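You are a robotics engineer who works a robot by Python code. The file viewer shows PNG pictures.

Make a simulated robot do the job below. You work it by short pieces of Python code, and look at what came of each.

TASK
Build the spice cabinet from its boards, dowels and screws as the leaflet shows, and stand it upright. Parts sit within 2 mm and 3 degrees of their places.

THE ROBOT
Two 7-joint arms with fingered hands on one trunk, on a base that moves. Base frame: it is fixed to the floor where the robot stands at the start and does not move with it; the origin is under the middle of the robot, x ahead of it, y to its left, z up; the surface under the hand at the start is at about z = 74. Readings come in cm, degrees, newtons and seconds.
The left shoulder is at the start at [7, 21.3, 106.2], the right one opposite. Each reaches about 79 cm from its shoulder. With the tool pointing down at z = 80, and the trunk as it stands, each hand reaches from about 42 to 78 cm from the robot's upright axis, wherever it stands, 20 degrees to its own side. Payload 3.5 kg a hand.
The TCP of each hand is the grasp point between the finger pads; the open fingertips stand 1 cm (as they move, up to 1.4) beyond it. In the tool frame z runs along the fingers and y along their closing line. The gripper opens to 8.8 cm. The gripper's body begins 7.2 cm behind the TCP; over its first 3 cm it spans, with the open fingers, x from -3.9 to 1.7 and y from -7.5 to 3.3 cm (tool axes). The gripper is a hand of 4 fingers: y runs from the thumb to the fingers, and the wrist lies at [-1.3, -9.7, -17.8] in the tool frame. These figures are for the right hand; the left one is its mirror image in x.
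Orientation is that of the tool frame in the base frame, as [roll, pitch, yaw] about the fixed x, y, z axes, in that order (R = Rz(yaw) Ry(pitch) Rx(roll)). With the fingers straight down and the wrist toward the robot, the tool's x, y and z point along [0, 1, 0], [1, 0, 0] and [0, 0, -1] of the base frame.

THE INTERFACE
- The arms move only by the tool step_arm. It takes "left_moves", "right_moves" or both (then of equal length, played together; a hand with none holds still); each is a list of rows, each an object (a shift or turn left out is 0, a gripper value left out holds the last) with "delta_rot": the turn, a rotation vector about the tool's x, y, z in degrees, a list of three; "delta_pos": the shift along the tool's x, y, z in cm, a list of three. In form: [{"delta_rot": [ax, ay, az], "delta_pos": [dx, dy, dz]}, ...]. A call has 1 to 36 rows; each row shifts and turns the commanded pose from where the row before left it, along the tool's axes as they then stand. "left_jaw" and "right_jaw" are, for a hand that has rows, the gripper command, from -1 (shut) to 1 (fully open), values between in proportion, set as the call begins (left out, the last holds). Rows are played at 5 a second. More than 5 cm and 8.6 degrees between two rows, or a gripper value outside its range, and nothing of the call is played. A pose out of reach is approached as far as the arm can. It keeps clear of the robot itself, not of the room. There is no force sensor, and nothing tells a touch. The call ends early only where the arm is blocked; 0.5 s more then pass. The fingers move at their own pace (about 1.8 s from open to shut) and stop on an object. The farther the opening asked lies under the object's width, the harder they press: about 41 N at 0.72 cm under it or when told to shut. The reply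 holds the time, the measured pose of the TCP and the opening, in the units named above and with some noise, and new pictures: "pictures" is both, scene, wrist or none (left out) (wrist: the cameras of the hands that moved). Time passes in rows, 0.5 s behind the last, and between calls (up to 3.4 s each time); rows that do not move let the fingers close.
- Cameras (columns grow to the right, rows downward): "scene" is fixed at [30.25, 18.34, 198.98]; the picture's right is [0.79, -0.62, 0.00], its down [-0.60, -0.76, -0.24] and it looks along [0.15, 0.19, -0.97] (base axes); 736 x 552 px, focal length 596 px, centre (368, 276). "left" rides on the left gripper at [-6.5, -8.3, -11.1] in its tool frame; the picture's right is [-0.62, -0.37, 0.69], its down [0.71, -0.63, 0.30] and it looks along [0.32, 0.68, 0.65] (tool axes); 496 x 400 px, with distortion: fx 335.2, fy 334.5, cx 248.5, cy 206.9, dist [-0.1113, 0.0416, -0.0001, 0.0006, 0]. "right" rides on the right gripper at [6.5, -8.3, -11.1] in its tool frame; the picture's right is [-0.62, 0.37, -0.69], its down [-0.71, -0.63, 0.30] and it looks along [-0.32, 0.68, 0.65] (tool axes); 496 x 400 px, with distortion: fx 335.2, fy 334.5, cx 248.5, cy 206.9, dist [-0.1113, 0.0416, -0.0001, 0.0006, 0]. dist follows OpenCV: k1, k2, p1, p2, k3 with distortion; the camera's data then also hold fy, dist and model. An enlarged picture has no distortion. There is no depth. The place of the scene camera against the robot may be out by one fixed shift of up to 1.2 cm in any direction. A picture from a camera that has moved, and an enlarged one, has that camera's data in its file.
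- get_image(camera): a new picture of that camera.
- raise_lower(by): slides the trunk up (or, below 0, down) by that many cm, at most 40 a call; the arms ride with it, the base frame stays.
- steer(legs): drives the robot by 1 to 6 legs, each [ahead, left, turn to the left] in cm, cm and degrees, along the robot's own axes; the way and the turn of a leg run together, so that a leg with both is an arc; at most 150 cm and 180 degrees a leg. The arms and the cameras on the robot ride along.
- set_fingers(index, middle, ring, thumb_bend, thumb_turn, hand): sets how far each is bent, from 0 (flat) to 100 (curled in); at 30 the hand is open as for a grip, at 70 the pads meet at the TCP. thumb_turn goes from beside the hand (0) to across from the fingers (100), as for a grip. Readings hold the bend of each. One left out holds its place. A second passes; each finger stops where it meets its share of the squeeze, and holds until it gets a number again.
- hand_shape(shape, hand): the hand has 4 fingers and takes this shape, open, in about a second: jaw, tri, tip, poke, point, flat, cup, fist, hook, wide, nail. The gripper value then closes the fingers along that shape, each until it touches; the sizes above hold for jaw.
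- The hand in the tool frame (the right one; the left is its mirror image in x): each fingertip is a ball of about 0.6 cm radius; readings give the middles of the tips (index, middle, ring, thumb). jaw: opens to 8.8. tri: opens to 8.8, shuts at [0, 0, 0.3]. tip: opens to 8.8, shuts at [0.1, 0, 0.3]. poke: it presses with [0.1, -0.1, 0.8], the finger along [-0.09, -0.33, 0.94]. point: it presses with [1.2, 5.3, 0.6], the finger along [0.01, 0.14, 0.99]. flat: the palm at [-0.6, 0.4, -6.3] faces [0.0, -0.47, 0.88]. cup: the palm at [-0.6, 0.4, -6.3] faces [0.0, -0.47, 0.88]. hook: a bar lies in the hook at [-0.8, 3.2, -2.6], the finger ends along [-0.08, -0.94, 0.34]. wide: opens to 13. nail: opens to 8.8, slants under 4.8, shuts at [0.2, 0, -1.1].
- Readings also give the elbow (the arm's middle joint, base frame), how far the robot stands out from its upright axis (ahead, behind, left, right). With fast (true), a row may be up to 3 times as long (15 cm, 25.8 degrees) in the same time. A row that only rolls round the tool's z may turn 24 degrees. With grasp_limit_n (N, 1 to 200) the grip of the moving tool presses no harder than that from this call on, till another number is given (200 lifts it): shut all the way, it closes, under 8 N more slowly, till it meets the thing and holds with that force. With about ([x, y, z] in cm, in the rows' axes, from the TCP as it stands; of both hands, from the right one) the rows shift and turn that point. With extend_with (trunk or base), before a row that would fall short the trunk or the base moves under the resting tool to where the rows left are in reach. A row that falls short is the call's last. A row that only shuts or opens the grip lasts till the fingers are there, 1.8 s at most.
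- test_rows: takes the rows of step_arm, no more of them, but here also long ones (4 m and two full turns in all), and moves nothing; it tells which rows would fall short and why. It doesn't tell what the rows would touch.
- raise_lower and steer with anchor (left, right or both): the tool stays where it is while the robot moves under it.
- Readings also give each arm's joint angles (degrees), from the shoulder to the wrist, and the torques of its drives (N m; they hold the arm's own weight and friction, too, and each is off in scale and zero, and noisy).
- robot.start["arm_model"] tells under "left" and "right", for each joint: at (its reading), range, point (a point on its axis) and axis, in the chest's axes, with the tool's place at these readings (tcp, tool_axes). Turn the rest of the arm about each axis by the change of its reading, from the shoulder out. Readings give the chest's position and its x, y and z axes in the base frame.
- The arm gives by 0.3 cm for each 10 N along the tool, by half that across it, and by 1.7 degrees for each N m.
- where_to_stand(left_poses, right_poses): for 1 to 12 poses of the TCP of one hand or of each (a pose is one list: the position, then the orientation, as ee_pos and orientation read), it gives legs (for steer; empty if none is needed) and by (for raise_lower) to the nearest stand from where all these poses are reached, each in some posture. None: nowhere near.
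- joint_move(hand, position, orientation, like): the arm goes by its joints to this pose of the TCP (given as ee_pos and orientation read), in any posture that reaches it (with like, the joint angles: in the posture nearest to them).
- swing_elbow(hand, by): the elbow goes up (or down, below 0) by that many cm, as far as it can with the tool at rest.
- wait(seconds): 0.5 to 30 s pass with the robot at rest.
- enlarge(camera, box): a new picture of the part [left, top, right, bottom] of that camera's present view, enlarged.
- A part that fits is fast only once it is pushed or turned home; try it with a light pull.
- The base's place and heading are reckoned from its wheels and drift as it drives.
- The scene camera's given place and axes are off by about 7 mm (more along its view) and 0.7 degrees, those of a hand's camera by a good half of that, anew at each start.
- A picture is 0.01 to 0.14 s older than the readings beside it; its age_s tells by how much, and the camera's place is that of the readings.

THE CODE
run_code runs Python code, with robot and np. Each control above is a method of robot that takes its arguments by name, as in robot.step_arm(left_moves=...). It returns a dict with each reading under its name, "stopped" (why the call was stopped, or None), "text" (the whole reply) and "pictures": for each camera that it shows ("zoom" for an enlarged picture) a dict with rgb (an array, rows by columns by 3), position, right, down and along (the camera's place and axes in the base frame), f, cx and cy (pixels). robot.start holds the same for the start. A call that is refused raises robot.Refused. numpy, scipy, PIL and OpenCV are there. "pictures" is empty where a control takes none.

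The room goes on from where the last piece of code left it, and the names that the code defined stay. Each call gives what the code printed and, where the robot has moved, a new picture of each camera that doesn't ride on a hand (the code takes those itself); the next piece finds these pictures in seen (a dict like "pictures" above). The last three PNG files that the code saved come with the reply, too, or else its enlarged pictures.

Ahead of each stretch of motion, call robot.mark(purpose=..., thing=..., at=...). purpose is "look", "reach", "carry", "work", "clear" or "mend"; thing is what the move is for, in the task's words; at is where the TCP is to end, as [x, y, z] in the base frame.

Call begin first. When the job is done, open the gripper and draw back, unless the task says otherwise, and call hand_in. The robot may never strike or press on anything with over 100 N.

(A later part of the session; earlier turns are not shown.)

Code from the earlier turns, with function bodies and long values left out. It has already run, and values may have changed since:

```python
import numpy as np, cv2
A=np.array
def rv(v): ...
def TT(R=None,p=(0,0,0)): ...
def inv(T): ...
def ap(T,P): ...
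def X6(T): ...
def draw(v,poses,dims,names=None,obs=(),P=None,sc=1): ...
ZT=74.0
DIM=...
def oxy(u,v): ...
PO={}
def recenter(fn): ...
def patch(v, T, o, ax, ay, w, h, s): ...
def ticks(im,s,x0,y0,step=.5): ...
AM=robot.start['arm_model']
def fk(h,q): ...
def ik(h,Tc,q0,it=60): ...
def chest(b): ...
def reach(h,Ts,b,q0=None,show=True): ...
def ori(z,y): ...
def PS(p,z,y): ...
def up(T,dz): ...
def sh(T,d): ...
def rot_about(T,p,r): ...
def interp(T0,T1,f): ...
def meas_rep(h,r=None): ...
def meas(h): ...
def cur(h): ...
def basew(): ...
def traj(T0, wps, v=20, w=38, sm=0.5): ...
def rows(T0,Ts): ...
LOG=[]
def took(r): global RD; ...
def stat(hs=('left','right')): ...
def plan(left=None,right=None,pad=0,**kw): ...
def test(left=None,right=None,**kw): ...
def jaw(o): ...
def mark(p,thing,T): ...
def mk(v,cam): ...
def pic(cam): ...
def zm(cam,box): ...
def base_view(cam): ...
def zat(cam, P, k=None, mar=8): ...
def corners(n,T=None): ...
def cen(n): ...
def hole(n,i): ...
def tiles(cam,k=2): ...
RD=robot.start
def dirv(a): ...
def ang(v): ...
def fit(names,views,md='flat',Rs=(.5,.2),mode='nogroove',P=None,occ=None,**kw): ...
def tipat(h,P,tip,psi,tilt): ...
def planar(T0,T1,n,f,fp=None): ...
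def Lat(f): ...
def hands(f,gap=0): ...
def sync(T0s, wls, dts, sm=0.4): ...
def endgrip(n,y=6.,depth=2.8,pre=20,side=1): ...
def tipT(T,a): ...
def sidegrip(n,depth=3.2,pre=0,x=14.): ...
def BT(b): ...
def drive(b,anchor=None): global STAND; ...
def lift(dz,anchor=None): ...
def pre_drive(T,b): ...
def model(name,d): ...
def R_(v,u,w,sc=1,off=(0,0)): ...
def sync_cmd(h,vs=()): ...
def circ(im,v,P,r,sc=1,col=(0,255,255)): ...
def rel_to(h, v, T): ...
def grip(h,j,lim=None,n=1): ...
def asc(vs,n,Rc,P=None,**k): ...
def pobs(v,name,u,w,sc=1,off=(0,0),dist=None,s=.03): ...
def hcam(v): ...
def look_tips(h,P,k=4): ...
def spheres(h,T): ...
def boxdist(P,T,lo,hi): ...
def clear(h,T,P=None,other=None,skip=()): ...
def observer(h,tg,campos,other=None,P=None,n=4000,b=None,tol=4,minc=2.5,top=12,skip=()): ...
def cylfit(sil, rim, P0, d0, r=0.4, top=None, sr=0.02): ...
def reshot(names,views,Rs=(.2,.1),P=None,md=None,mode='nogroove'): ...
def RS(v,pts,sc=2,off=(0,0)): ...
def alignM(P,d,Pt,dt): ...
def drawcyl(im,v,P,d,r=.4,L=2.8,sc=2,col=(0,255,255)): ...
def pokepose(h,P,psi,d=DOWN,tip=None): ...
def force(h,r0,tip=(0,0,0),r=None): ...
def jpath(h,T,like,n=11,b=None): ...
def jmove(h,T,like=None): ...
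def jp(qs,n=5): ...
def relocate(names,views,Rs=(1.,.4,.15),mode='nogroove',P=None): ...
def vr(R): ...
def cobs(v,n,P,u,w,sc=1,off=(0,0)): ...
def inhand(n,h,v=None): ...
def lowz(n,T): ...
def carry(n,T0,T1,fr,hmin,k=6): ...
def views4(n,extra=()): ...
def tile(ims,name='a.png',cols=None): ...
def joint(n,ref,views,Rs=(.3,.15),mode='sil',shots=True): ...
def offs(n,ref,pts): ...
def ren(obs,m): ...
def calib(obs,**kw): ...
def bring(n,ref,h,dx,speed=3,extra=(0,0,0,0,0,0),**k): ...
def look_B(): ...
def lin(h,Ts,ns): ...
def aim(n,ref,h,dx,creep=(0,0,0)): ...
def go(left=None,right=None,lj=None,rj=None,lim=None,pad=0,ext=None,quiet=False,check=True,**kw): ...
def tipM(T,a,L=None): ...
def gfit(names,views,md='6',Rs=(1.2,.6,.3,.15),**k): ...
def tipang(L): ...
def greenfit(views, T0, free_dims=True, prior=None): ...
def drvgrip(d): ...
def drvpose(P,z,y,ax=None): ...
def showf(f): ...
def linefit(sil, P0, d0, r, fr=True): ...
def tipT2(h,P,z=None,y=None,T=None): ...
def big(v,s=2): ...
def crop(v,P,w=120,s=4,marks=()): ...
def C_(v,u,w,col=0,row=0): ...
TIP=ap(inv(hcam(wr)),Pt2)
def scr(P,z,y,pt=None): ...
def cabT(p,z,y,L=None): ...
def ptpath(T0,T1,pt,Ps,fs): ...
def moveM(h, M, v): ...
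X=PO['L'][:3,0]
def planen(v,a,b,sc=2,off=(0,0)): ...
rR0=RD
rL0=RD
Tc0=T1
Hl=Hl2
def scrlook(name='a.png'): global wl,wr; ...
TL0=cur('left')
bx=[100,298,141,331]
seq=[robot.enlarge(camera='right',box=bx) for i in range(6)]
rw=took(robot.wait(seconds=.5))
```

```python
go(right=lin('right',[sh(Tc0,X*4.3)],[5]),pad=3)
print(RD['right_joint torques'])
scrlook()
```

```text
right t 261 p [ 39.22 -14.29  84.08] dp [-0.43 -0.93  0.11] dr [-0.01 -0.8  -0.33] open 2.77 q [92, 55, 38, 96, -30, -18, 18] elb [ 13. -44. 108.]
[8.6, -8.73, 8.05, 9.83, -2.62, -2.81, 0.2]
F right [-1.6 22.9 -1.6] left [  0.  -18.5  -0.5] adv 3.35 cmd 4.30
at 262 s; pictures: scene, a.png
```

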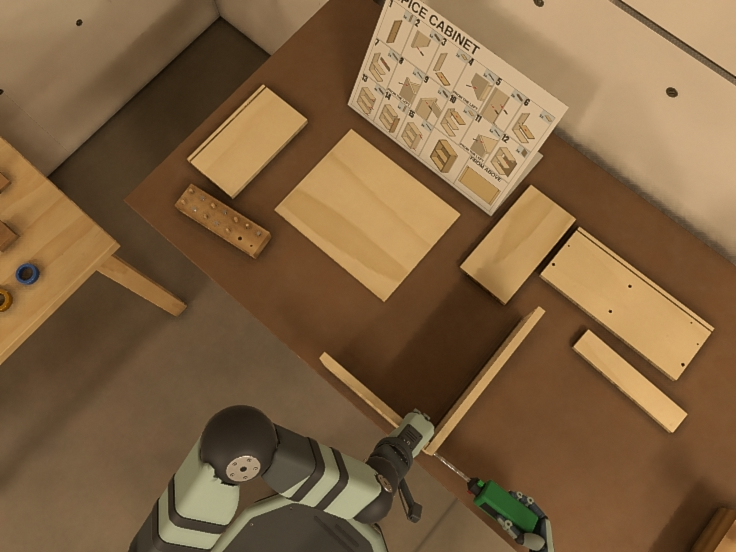

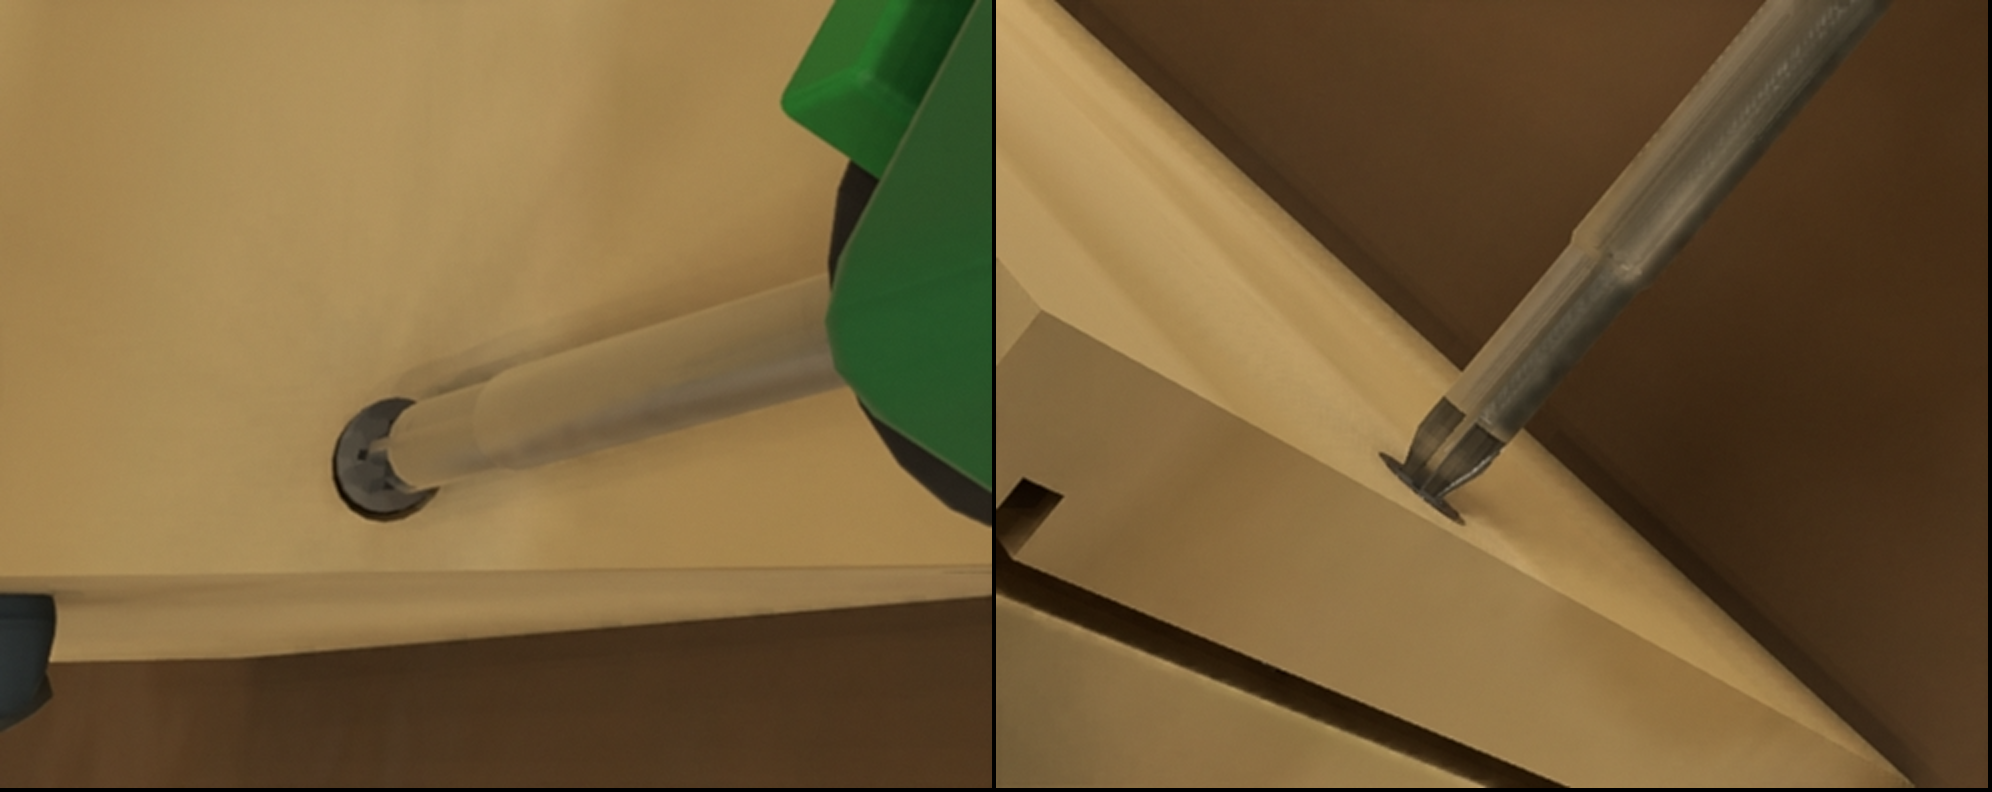

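```python
ims=[];
for i in range(3):
    ims.append(zat('left',Hl+X*.9,k=4));r=took(robot.wait(seconds=.5));print(r['time_s'],r['right_joint torques'],force('right',rR0,TIP))
tile([big(i) for i in ims[::2]],'a.png')
```

```text
262.9 [8.96, -7.9, 7.7, 8.99, -2.61, -2.57, 0.22] [-1.4 20.5 -1.5]
263.5 [9.02, -7.93, 7.97, 9.04, -2.63, -2.57, 0.21] [-1.3 21.  -1.5]
264.0 [8.96, -7.75, 7.97, 9.0, -2.63, -2.53, 0.24] [-1.2 20.7 -1.4]
at 264 s; pictures: scene, a.png
```

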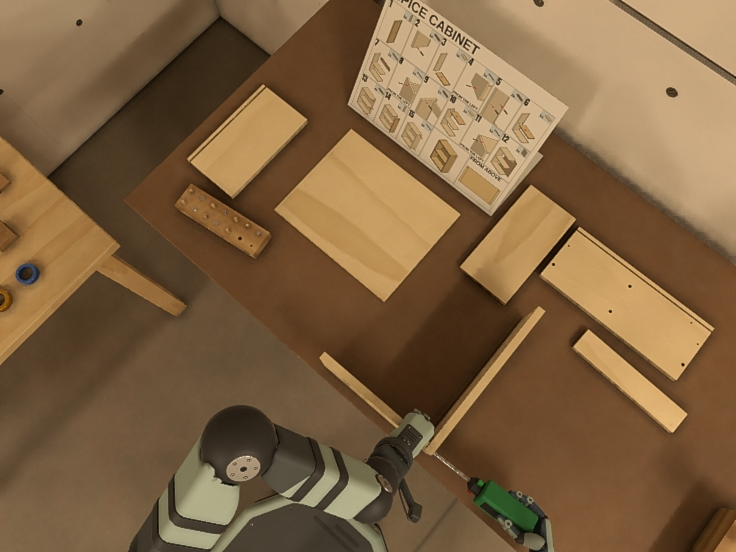

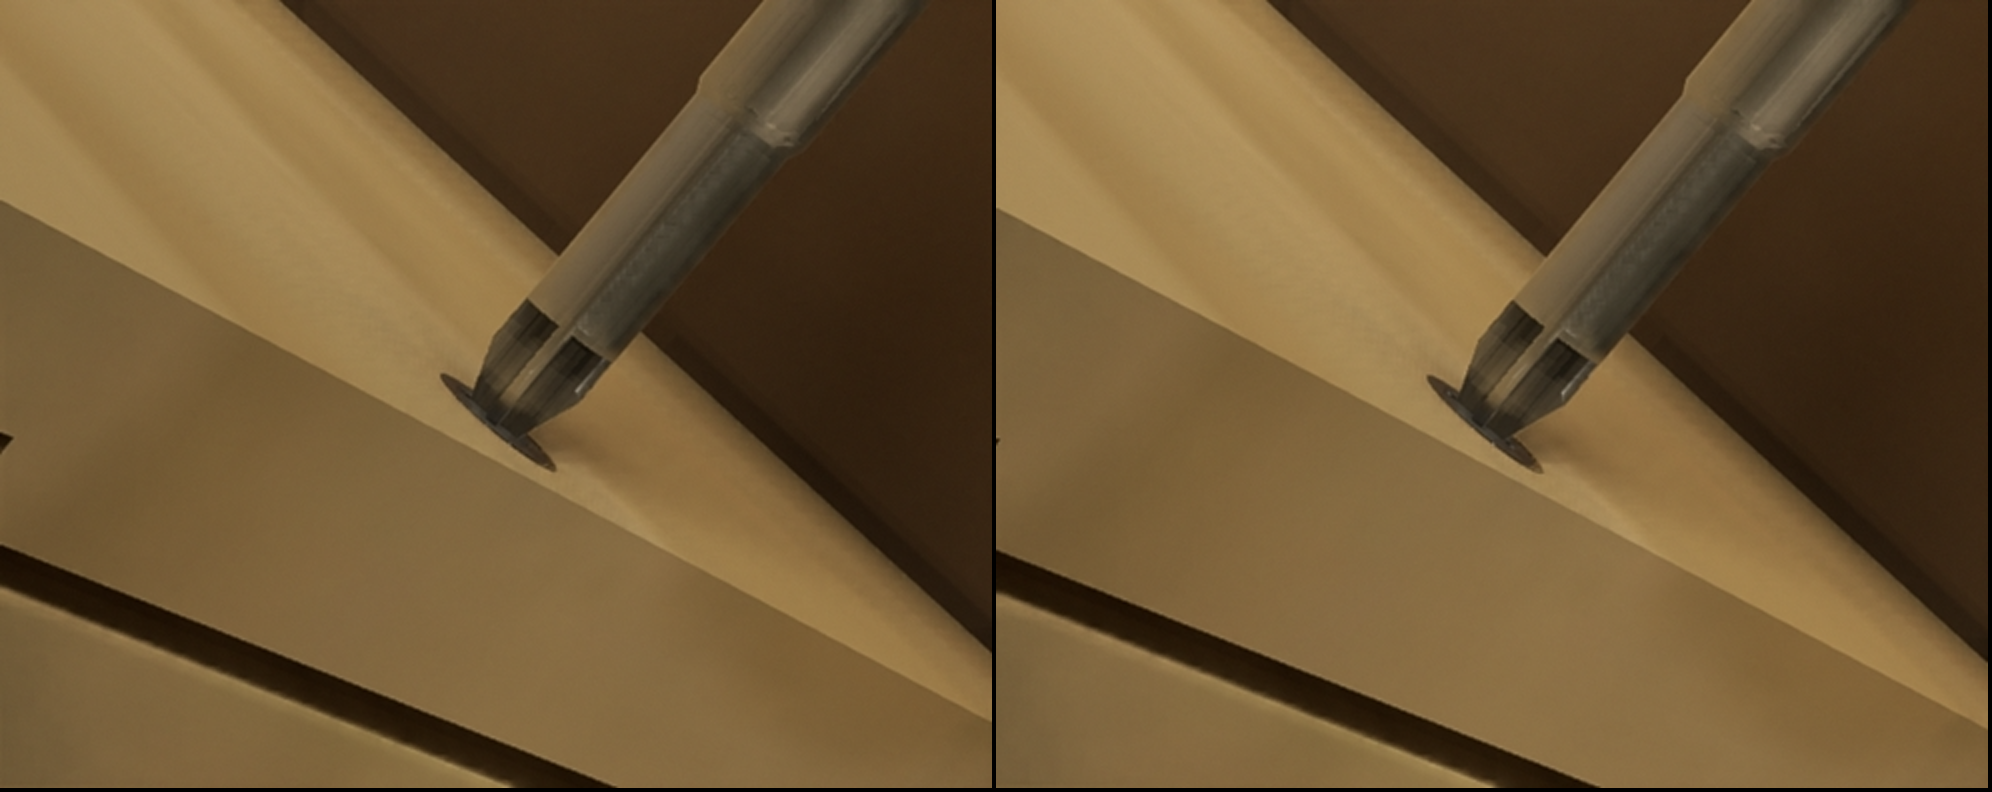

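```python
go(right=lin('right',[sh(Tc0,X*4.9)],[5]),left=lin('left',[sh(TL0,-X*1.25)],[5]),pad=6)
print(RD['right_joint torques'],RD['left_fingertips'],RD['right_fingertips'])
scrlook()
```

```text
left t 266 p [37.88  5.81 84.5 ] dp [-0.25  1.08  0.22] dr [ 1.09 -0.33  0.43] open 0.54 q [121, 8, 48, 112, 52, 21, 8] elb [ 21.  24. 123.]
right t 266 p [ 39.29 -13.64  84.12] dp [-0.34 -0.88  0.15] dr [-0.01 -0.9  -0.53] open 2.77 q [92, 54, 38, 97, -30, -17, 18] elb [ 14. -44. 108.]
[8.11, -9.75, 8.02, 10.68, -2.56, -3.03, 0.19] [[-0.56, 0.88, 0.34], [0.75, 0.86, 0.29], [2.36, 0.92, 0.09], [0.5, -1.19, 0.2]] [[0.46, 2.29, 0.32], [-0.91, 2.34, 0.26], [-2.26, 2.64, 0.03], [-0.8, -2.35, 0.12]]
F right [-1.8 25.1 -2. ] left [  1.  -21.9  -1.1] adv 3.99 cmd 4.90
at 267 s; pictures: scene, a.png
```

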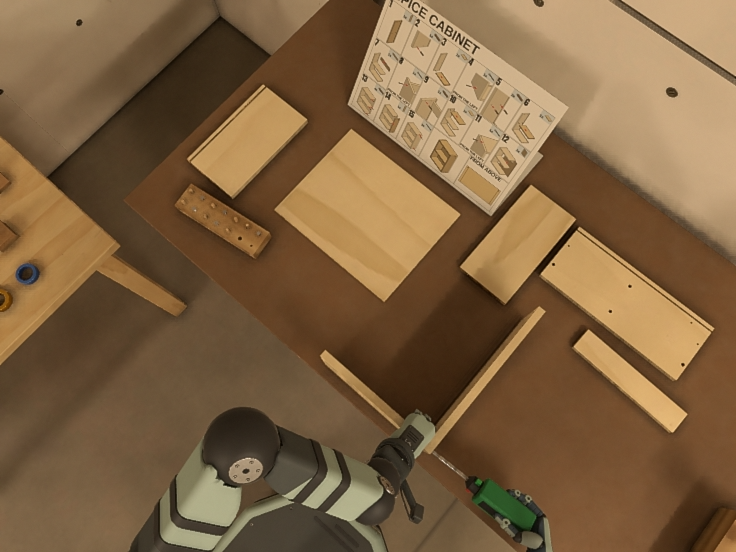

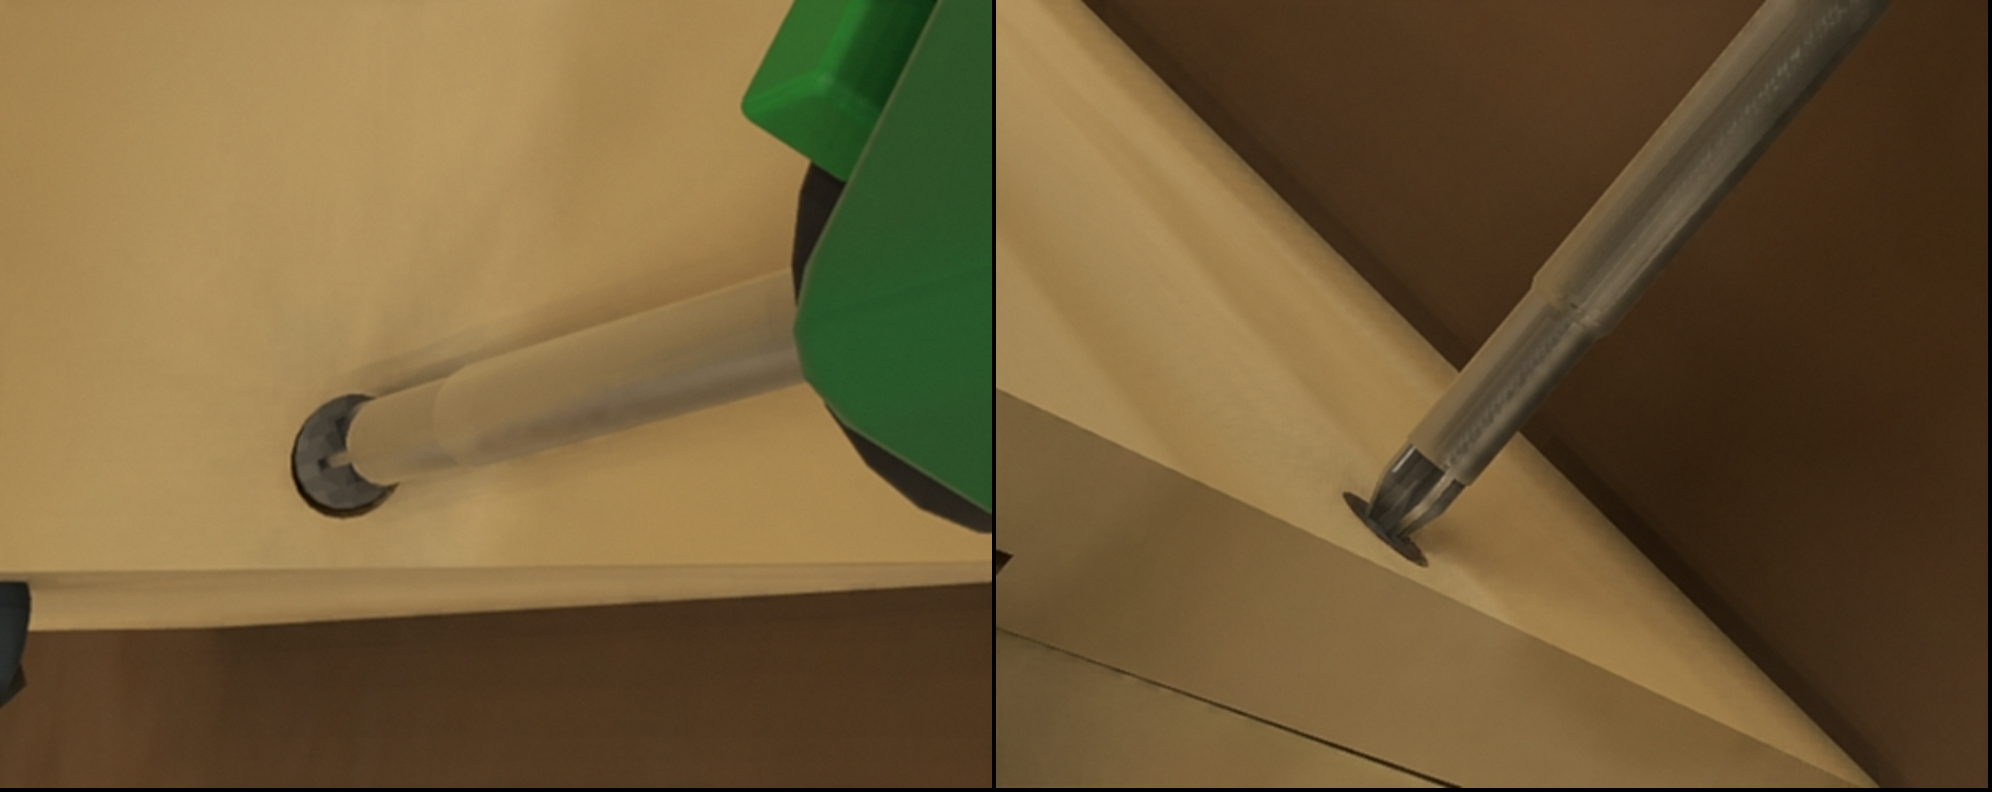

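```python
go(right=lin('right',[sh(Tc0,X*5.2)],[3]),left=lin('left',[sh(TL0,-X*1.45)],[3]),pad=5)
print(RD['right_joint torques'],RD['left_fingertips'],RD['right_fingertips'],force('right',rR0,TIP),force('left',rL0))
a1=zat('left',Hl+X*1.8,k=4);wj=zat('left',ap(PO['L'],[[2.5,14,0],[2.5,0,0]]));a2=zat('left',Hl+X*1.8,k=4)
tile([big(wj),big(a1,1),big(a2,1)],'a.png')
```

```text
left t 269 p [37.87  5.65 84.53] dp [-0.27  1.12  0.25] dr [ 1.19 -0.33  0.53] open 0.54 q [121, 8, 48, 112, 52, 21, 8] elb [ 21.  23. 123.]
right t 269 p [ 39.24 -13.55  84.2 ] dp [-0.38 -1.09  0.23] dr [-0.24 -1.3  -0.56] open 2.75 q [92, 55, 39, 98, -28, -16, 17] elb [ 13. -44. 108.]
[8.51, -10.79, 8.48, 12.66, -2.41, -3.6, 0.3] [[-0.56, 0.88, 0.34], [0.75, 0.86, 0.29], [2.36, 0.92, 0.09], [0.7, -1.19, 0.11]] [[0.42, 2.15, 0.25], [-0.91, 2.34, 0.26], [-2.13, 2.69, -0.01], [-0.8, -2.35, 0.12]] [-2.5 28.9 -2. ] [ -0.2 -23.4   1.7]
at 269 s; pictures: scene, a.png
```

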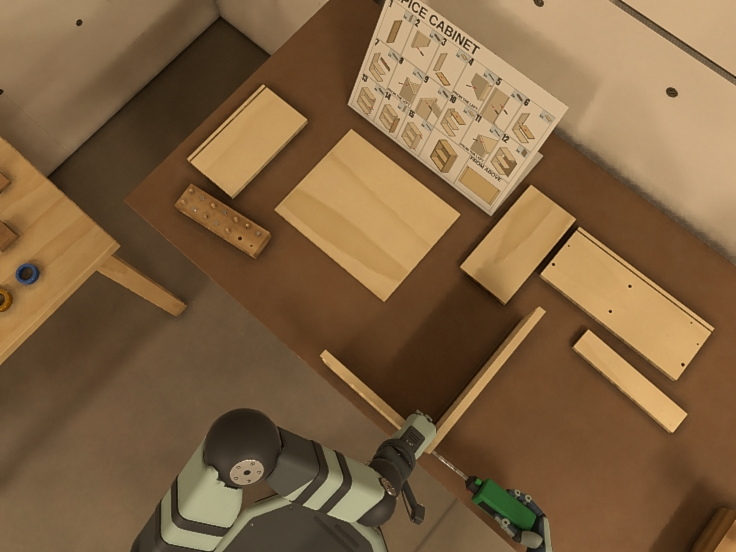

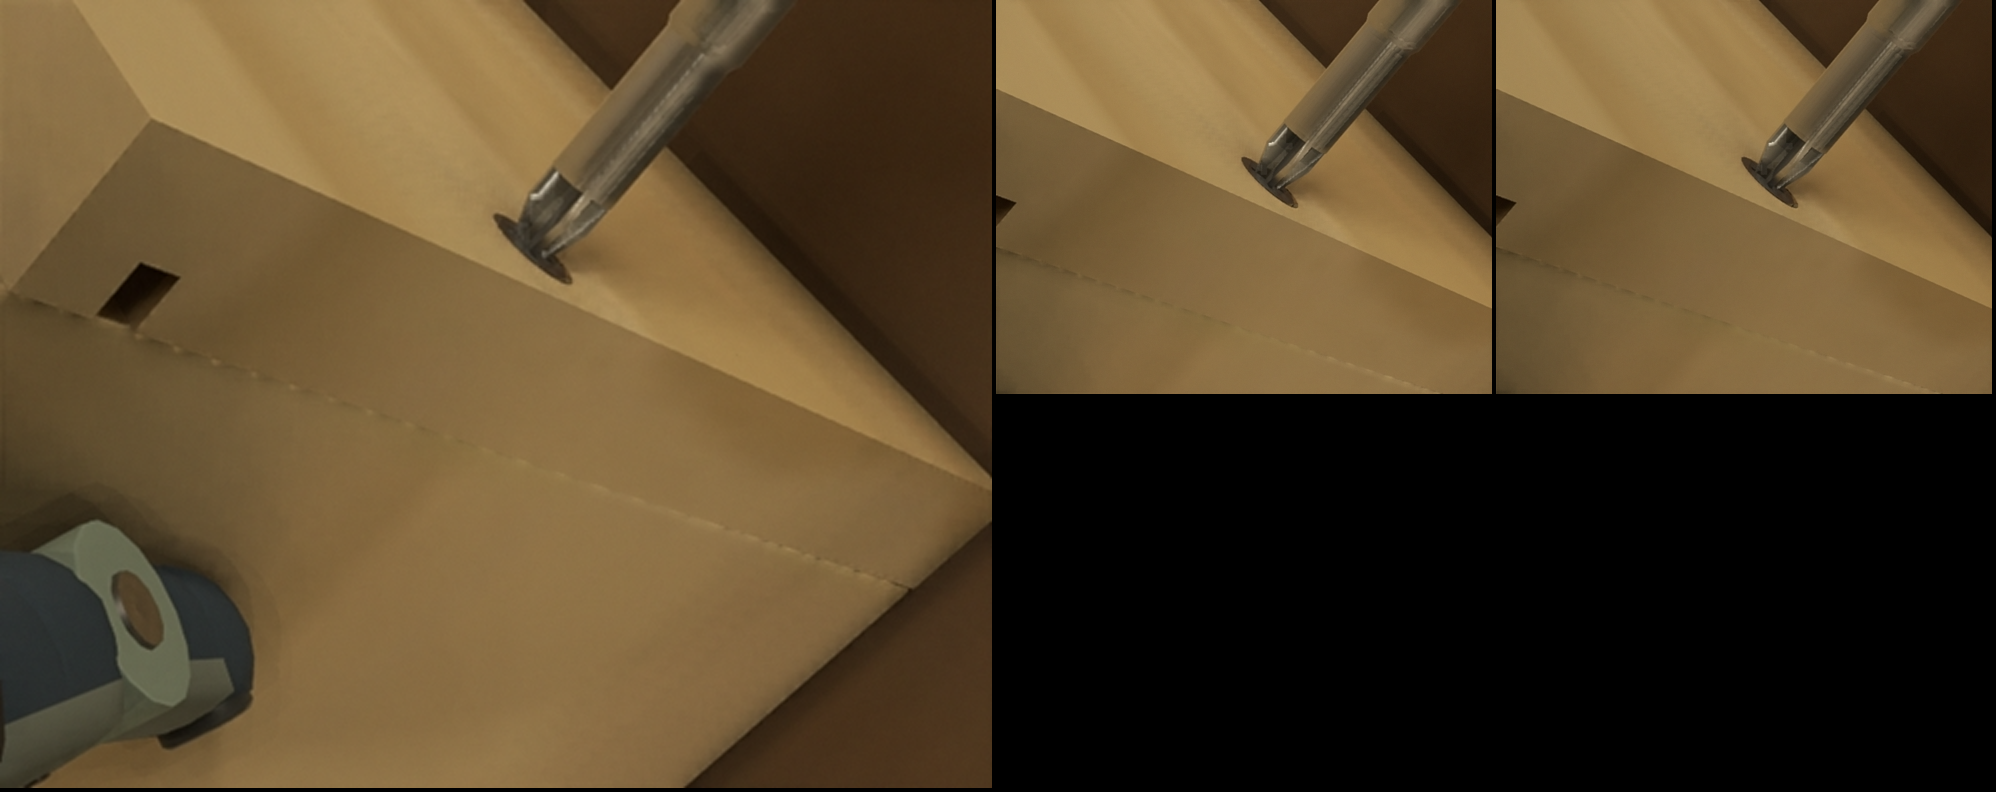

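```python
mark('clear','screwdriver out of the screw',sh(Tc0,X*0))
go(right=lin('right',[sh(Tc0,X*3.7),sh(Tc0,X*3.0),sh(Tc0,X*0)],[3,2,3]),left=lin('left',[sh(TL0,-X*.1)],[3]))
print(RD['left_fingertips'],RD['right_fingertips'])
for r in LOG:
    for h in('left','right'):
        if r.get(h+'_shape')=='wide': print(h,r[h+'_bend'],r[h+'_fingertips'],r[h+'_opening']);break
seen_=set()
for r in LOG:
    for h in('left','right'):
        if r.get(h+'_shape')=='jaw':
            k=tuple(r[h+'_bend'])
            if k not in seen_: seen_.add(k);print(h,k,r[h+'_fingertips'],r[h+'_opening'])
wr=zat('right',Hl+X*1.5,k=5);tile([big(wr),pic('left'),pic('right')],'a.png')
```

```text
left t 271 p [37.81  5.86 84.39] dp [-0.28 -0.02  0.11] dr [-0.01 -0.3   0.03] open 0.55 q [121, 9, 48, 113, 50, 22, 7] elb [ 21.  24. 123.]
right t 271 p [ 39.12 -17.52  84.15] dp [-0.68  0.14  0.18] dr [0.28 0.1  0.08] open 2.73 q [93, 58, 38, 94, -28, -24, 19] elb [ 12. -46. 108.]
[[-0.57, 0.88, 0.3], [0.75, 0.86, 0.29], [2.36, 0.92, 0.09], [0.47, -1.21, 0.21]] [[0.4, 2.22, 0.3], [-1.05, 2.45, 0.24], [-2.37, 2.58, 0.0], [-0.69, -2.43, 0.13]]
right [14.0, 16.0, 13.0, 0.0, 100.0] [[0.52, 6.82, -1.03], [-0.89, 6.94, -1.03], [-2.28, 6.99, -1.26], [-0.1, -7.04, -1.1]] 12.52
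right [13.0, 15.0, 12.0, 0.0, 100.0] [[0.45, 7.11, -1.15], [-0.88, 7.07, -1.11], [-2.35, 7.22, -1.38], [0.01, -7.05, -1.31]] 12.98
right [13.0, 15.0, 12.0, 0.0, 100.0] [[0.45, 7.11, -1.15], [-0.88, 7.07, -1.11], [-2.35, 7.22, -1.38], [0.01, -7.05, -1.31]] 12.98
right [13.0, 14.0, 12.0, 0.0, 100.0] [[0.45, 7.11, -1.15], [-1.01, 7.2, -1.22], [-2.35, 7.22, -1.38], [0.01, -7.05, -1.31]] 12.99
right [12.0, 14.0, 12.0, 0.0, 100.0] [[0.47, 7.04, -1.33], [-1.01, 7.2, -1.22], [-2.35, 7.22, -1.38], [-0.01, -7.06, -1.39]] 12.99
right [12.0, 16.0, 12.0, 0.0, 100.0] [[0.47, 7.04, -1.33], [-0.84, 7.02, -1.15], [-2.35, 7.22, -1.38], [0.01, -7.16, -1.41]] 12.94
left (30.0, 30.0, 30.0, 30.0, 97.0) [[-0.5, 4.94, 0.17], [0.9, 4.99, 0.4], [2.28, 5.06, 0.01], [-0.03, -4.99, 0.08]] 8.76
right (30.0, 29.0, 27.0, 33.0, 100.0) [[0.48, 5.0, 0.21], [-0.95, 5.07, 0.25], [-2.3, 5.43, -0.04], [0.09, -5.13, 0.09]] 8.61
right (30.0, 30.0, 30.0, 35.0, 97.0) [[0.48, 5.0, 0.21], [-0.88, 4.96, 0.32], [-2.23, 4.99, -0.02], [-0.04, -5.04, 0.06]] 8.28
left (30.0, 30.0, 30.0, 29.0, 97.0) [[-0.5, 4.94, 0.17], [0.9, 4.99, 0.4], [2.28, 5.06, 0.01], [-0.03, -4.99, 0.08]] 8.78
right (30.0, 30.0, 30.0, 38.0, 98.0) [[0.48, 5.0, 0.21], [-0.88, 4.96, 0.32], [-2.23, 4.99, -0.02], [-0.02, -4.65, 0.04]] 7.82
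left (32.0, 34.0, 35.0, 33.0, 97.0) [[-0.39, 4.73, 0.32], [0.87, 4.6, 0.4], [2.34, 4.32, 0.18], [-0.01, -4.8, 0.15]] 8.12
left (31.0, 30.0, 30.0, 30.0, 97.0) [[-0.57, 5.04, 0.23], [0.89, 4.95, 0.39], [2.29, 5.01, -0.04], [0.01, -5.04, 0.07]] 8.6
left (31.0, 30.0, 30.0, 29.0, 97.0) [[-0.54, 4.92, 0.21], [0.97, 4.91, 0.25], [2.3, 5.07, 0.01], [0.01, -5.06, 0.08]] 8.71
right (45.0, 45.0, 45.0, 45.0, 100.0) [[0.49, 3.34, 0.26], [-0.91, 3.39, 0.31], [-2.34, 3.44, 0.02], [0.0, -3.28, 0.21]] 5.48
right (54.0, 54.0, 54.0, 54.0, 100.0) [[0.55, 2.28, 0.23], [-0.94, 2.33, 0.33], [-2.28, 2.44, 0.03], [0.03, -2.32, 0.2]] 3.51
right (66.0, 66.0, 66.0, 65.0, 100.0) [[0.45, 1.0, 0.4], [-0.82, 1.0, 0.29], [-2.32, 1.02, -0.01], [0.11, -1.08, 0.23]] 0.57
right (66.0, 67.0, 69.0, 64.0, 100.0) [[0.45, 1.0, 0.4], [-0.76, 0.9, 0.33], [-2.22, 0.91, -0.02], [0.28, -1.09, 0.19]] 0.55
right (66.0, 68.0, 70.0, 64.0, 99.0) [[0.45, 1.0, 0.4], [-0.76, 0.9, 0.33], [-2.21, 0.65, -0.07], [0.28, -1.09, 0.19]] 0.55
right (66.0, 68.0, 68.0, 64.0, 99.0) [[0.45, 1.0, 0.4], [-0.76, 0.9, 0.33], [-2.18, 0.82, 0.03], [0.09, -1.11, 0.23]] 0.55
right (66.0, 68.0, 68.0, 64.0, 100.0) [[0.45, 1.0, 0.4], [-0.76, 0.9, 0.33], [-2.26, 0.89, -0.02], [-0.04, -1.1, 0.25]] 0.55
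right (67.0, 68.0, 68.0, 64.0, 100.0) [[0.58, 0.8, 0.34], [-0.95, 0.88, 0.33], [-2.36, 0.91, -0.05], [-0.01, -1.15, 0.24]] 0.5
right (67.0, 68.0, 69.0, 64.0, 100.0) [[0.58, 0.8, 0.34], [-1.07, 0.77, 0.29], [-2.31, 0.63, -0.01], [0.13, -1.2, 0.19]] 0.46
right (67.0, 68.0, 70.0, 64.0, 100.0) [[0.57, 0.93, 0.38], [-0.75, 0.74, 0.28], [-2.31, 0.63, -0.01], [0.13, -1.2, 0.19]] 0.5
right (68.0, 68.0, 69.0, 64.0, 100.0) [[0.52, 0.78, 0.3], [-0.79, 0.81, 0.27], [-2.22, 0.66, 0.01], [0.02, -1.25, 0.29]] 0.49
right (48.0, 48.0, 47.0, 50.0, 100.0) [[0.5, 2.97, 0.28], [-0.92, 3.1, 0.22], [-2.33, 3.14, 0.08], [0.04, -3.13, 0.21]] 4.78
right (38.0, 38.0, 38.0, 39.0, 98.0) [[0.63, 4.15, 0.32], [-0.91, 4.05, 0.34], [-2.27, 4.16, 0.02], [-0.08, -4.25, 0.13]] 6.94
right (42.0, 42.0, 41.0, 43.0, 99.0) [[0.52, 3.67, 0.35], [-0.86, 3.72, 0.34], [-2.3, 3.82, -0.01], [-0.05, -3.65, 0.18]] 6.03
right (53.0, 55.0, 56.0, 55.0, 99.0) [[0.17, 2.38, 0.33], [-1.08, 2.32, 0.29], [-2.31, 2.22, -0.05], [0.33, -2.29, 0.2]] 2.96
right (54.0, 54.0, 55.0, 60.0, 100.0) [[0.31, 2.41, 0.34], [-1.09, 2.43, 0.27], [-2.33, 2.31, -0.04], [-0.1, -2.36, 0.2]] 2.81
right (54.0, 54.0, 54.0, 60.0, 100.0) [[0.31, 2.41, 0.34], [-0.93, 2.39, 0.28], [-2.41, 2.44, -0.04], [-0.17, -2.33, 0.2]] 2.76
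right (54.0, 54.0, 56.0, 60.0, 100.0) [[0.31, 2.41, 0.34], [-1.01, 2.25, 0.29], [-2.45, 2.31, -0.06], [0.01, -2.33, 0.23]] 2.76
left (32.0, 35.0, 36.0, 35.0, 98.0) [[-0.36, 4.69, 0.3], [0.94, 4.6, 0.37], [2.41, 4.31, 0.17], [0.01, -4.78, 0.24]] 7.96
left (48.0, 47.0, 47.0, 46.0, 99.0) [[-0.5, 3.08, 0.37], [0.88, 3.18, 0.29], [2.29, 3.13, 0.06], [0.04, -3.2, 0.2]] 5.13
left (66.0, 65.0, 66.0, 65.0, 100.0) [[-0.49, 1.09, 0.33], [0.91, 1.12, 0.35], [2.3, 1.05, -0.03], [0.0, -1.46, 0.35]] 0.98
left (68.0, 67.0, 67.0, 65.0, 100.0) [[-0.5, 0.89, 0.33], [1.05, 0.93, 0.3], [2.22, 1.03, -0.02], [0.08, -1.19, 0.14]] 0.61
left (67.0, 67.0, 68.0, 65.0, 100.0) [[-0.38, 1.0, 0.26], [0.99, 0.88, 0.27], [2.32, 0.88, 0.01], [0.08, -1.19, 0.14]] 0.55
right (55.0, 54.0, 54.0, 60.0, 100.0) [[0.38, 2.31, 0.24], [-1.07, 2.33, 0.24], [-2.47, 2.42, 0.01], [-0.49, -2.39, 0.16]] 2.76
left (68.0, 68.0, 68.0, 65.0, 100.0) [[-0.56, 0.88, 0.34], [0.85, 0.88, 0.28], [2.27, 0.89, 0.01], [-0.13, -1.07, 0.14]] 0.63
right (54.0, 55.0, 55.0, 60.0, 100.0) [[0.38, 2.31, 0.24], [-1.13, 2.31, 0.31], [-2.55, 2.31, -0.07], [-0.09, -2.38, 0.26]] 2.79
left (68.0, 67.0, 68.0, 65.0, 100.0) [[-0.56, 0.88, 0.34], [0.75, 0.86, 0.29], [2.36, 0.92, 0.09], [0.19, -1.18, 0.16]] 0.55
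right (55.0, 54.0, 53.0, 60.0, 100.0) [[0.41, 2.29, 0.32], [-1.0, 2.44, 0.31], [-2.38, 2.47, -0.01], [-0.45, -2.39, 0.19]] 2.78
left (68.0, 68.0, 68.0, 64.0, 100.0) [[-0.56, 0.88, 0.34], [0.75, 0.86, 0.29], [2.36, 0.92, 0.09], [0.06, -1.13, 0.24]] 0.55
right (55.0, 54.0, 52.0, 60.0, 100.0) [[0.46, 2.29, 0.32], [-1.0, 2.44, 0.31], [-2.35, 2.59, 0.01], [-0.63, -2.45, 0.22]] 2.77
left (69.0, 68.0, 67.0, 64.0, 100.0) [[-0.56, 0.88, 0.34], [0.75, 0.86, 0.29], [2.36, 0.92, 0.09], [0.5, -1.19, 0.2]] 0.54
right (56.0, 54.0, 52.0, 60.0, 100.0) [[0.46, 2.29, 0.32], [-0.91, 2.34, 0.26], [-2.26, 2.64, 0.03], [-0.8, -2.35, 0.12]] 2.77
left (68.0, 68.0, 67.0, 64.0, 100.0) [[-0.57, 0.88, 0.3], [0.75, 0.86, 0.29], [2.36, 0.92, 0.09], [0.47, -1.21, 0.21]] 0.55
at 271 s; pictures: scene, a.png
```

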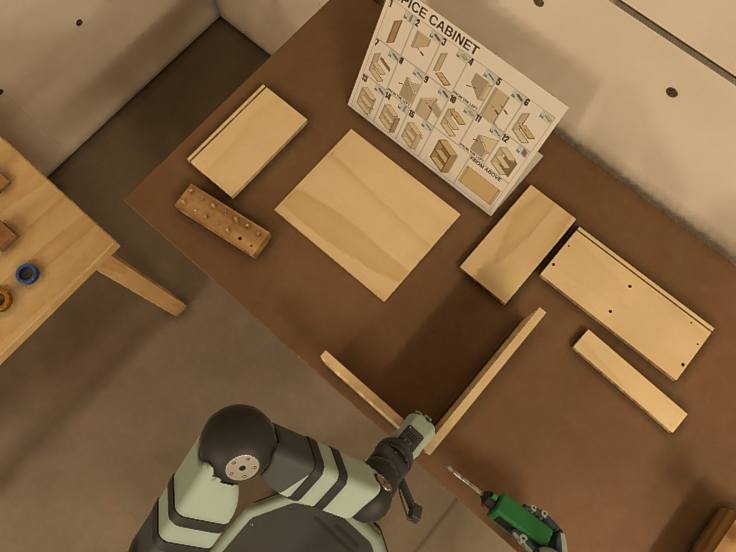

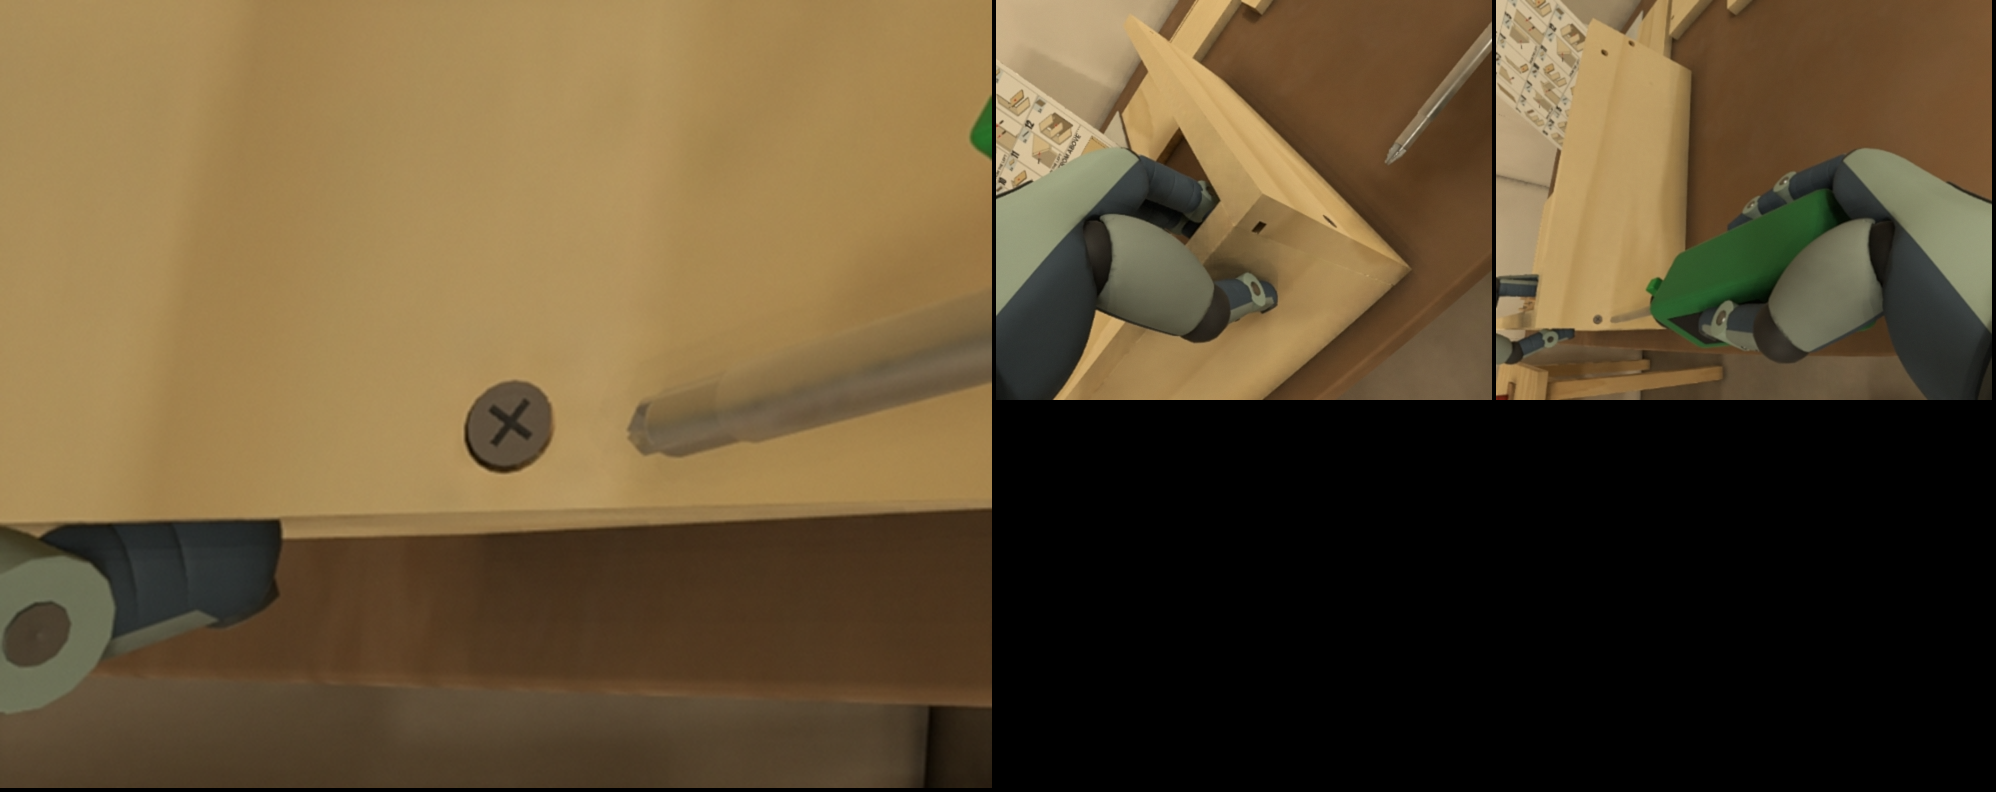

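```python
DONE=['L','B']
def cabviews(hs=('left','right'),sc=True):
    vs=sum([tiles(h) for h in hs],[])
    if sc: vs+=[zat('scene',np.vstack([corners(n) for n in DONE]))]
    return vs
PO['L']=sh(PO['L'],X*1.2);PO['B']=PO['L'].copy()
vs=cabviews();gfit(DONE,vs,md='6',Rs=(.8,.4,.2,.1));print(X6(PO['L']),PO['L'][:3,:3].round(3))
tile([draw(pic('right'),PO,DIM,DONE),draw(pic('left'),PO,DIM,DONE),draw(vs[-1],PO,DIM,DONE)],'a.png')
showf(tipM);print(AM['left']['range'],AM['right']['range'])
def tipc(a,L=None,back=False):
    # world motion: turn about the front-outer edge of L (cab Z axis); a>0 takes X upward (H->V)
    L=PO['L'] if L is None else L
    return L@TT(rv([0,0,a]))@inv(L)
LH=PO['L'].copy();LV=tipc(90)@LH;print(LV.round(2),corners('L',LV).round(1)[[1,3]],corners('Ra').round(1)[::2])
def bgrip(x,y,a,zc=.75,L=None,pre=4,h='left'):
    # pinch on a cross board at cab (x,y,zc); a=0: from the back edge, a=90: from the far end
    z=rv([0,0,-a])@A([0,-1,0.]);return cabT([x,y,zc],z,[0,0,1],L)@TT(rv([0,0,pre if h=='left' else -pre]))
print(bgrip(22.9,9,90).round(2), ap(inv(LH),cur('left')[:3,3]))
```

```text
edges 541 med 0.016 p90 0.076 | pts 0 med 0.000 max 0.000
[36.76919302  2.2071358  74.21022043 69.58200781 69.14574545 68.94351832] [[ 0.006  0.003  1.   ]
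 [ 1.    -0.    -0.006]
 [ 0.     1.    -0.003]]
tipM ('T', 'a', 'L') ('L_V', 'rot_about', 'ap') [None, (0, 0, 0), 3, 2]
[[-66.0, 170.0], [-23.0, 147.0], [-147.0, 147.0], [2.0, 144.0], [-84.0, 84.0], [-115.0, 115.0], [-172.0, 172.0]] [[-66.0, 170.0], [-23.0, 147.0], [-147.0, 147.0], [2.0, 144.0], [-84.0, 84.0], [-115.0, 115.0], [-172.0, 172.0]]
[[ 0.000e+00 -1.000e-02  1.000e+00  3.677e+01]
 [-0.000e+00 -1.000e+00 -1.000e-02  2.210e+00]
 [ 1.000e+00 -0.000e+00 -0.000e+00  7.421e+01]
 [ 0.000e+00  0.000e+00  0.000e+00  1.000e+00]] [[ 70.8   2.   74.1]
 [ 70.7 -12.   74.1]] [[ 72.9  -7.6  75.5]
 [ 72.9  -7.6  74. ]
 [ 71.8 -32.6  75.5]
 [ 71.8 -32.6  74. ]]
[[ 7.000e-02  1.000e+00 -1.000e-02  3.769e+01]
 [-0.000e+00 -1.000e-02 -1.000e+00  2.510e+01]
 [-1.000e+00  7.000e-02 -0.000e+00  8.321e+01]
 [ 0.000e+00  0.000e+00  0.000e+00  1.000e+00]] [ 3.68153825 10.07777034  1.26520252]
at 271 s; pictures: a.png
```

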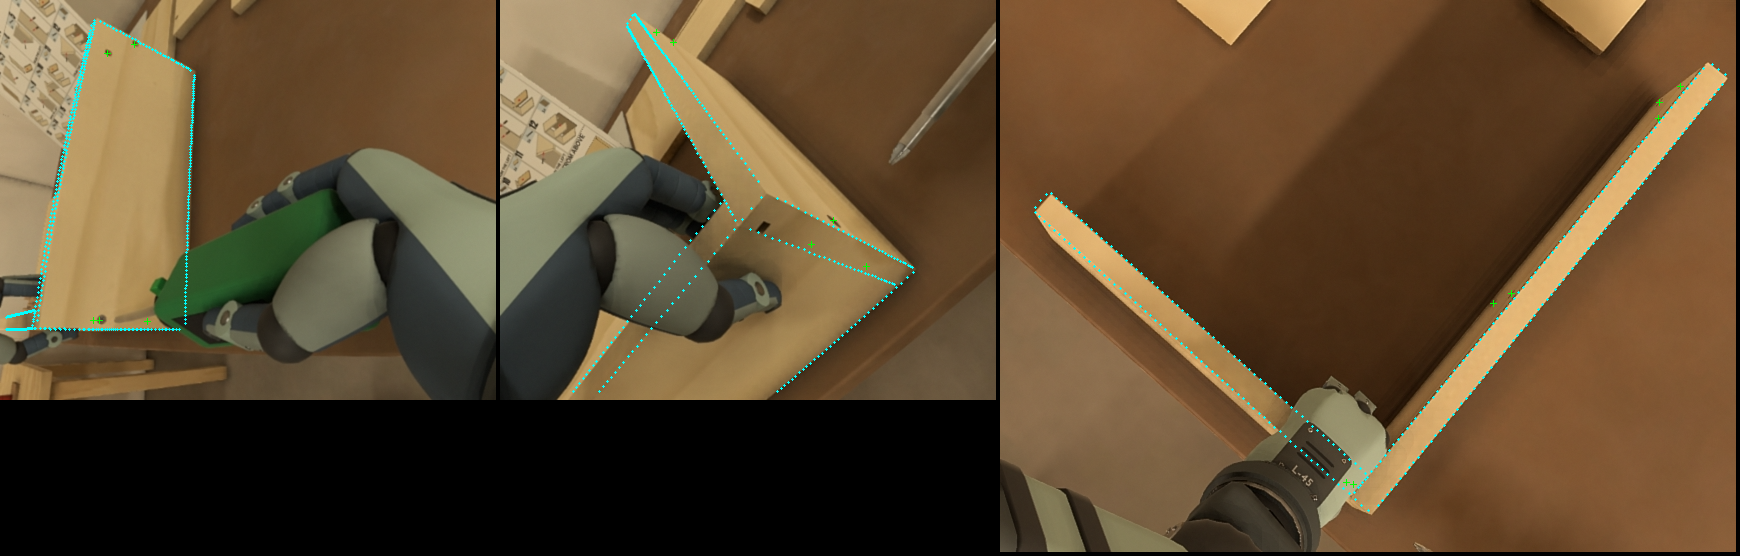

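```python
L0=TT(LH[:3,:3],[37.2,2.2,ZT]);PO['L']=L0.copy();PO['B']=L0.copy()
vs2=vs[:-1]+[zat('scene',corners('L'),k=3),zat('scene',corners('B'),k=4)]
gfit(DONE,vs2,md='flat',Rs=(.3,.15,.08),mode='sil');print(X6(PO['L']))
Lg=PO['L'].copy()
for n in DONE: fit([n],vs2,md='6',Rs=(.15,.08),mode='sil')
print(X6(inv(Lg)@PO['L']).round(2),X6(inv(PO['L'])@PO['B']).round(2))
tile([draw(pic('right'),PO,DIM,DONE),draw(pic('left'),PO,DIM,DONE),draw(vs2[-1],PO,DIM,DONE)],'a.png')
print(ap(inv(PO['L'])@hcam(vs[0]),A(RD['left_fingertips'])).round(2))
```

```text
edges 622 med 0.031 p90 0.079 | pts 0 med 0.000 max 0.000
[36.78719267  2.20271779 74.08773175 69.57156502 69.16208321 68.95980549]
edges 344 med 0.018 p90 0.060 | pts 0 med 0.000 max 0.000
edges 223 med 0.012 p90 0.074 | pts 0 med 0.000 max 0.000
[ 0.   -0.08 -0.06 -0.23  0.07  0.14] [ 0.02  0.13  0.08  0.21  0.03 -0.18]
[[ 3.   10.29  1.88]
 [ 4.32 10.29  1.9 ]
 [ 5.93 10.48  2.  ]
 [ 4.1  10.36 -0.18]]
at 271 s; pictures: a.png
```

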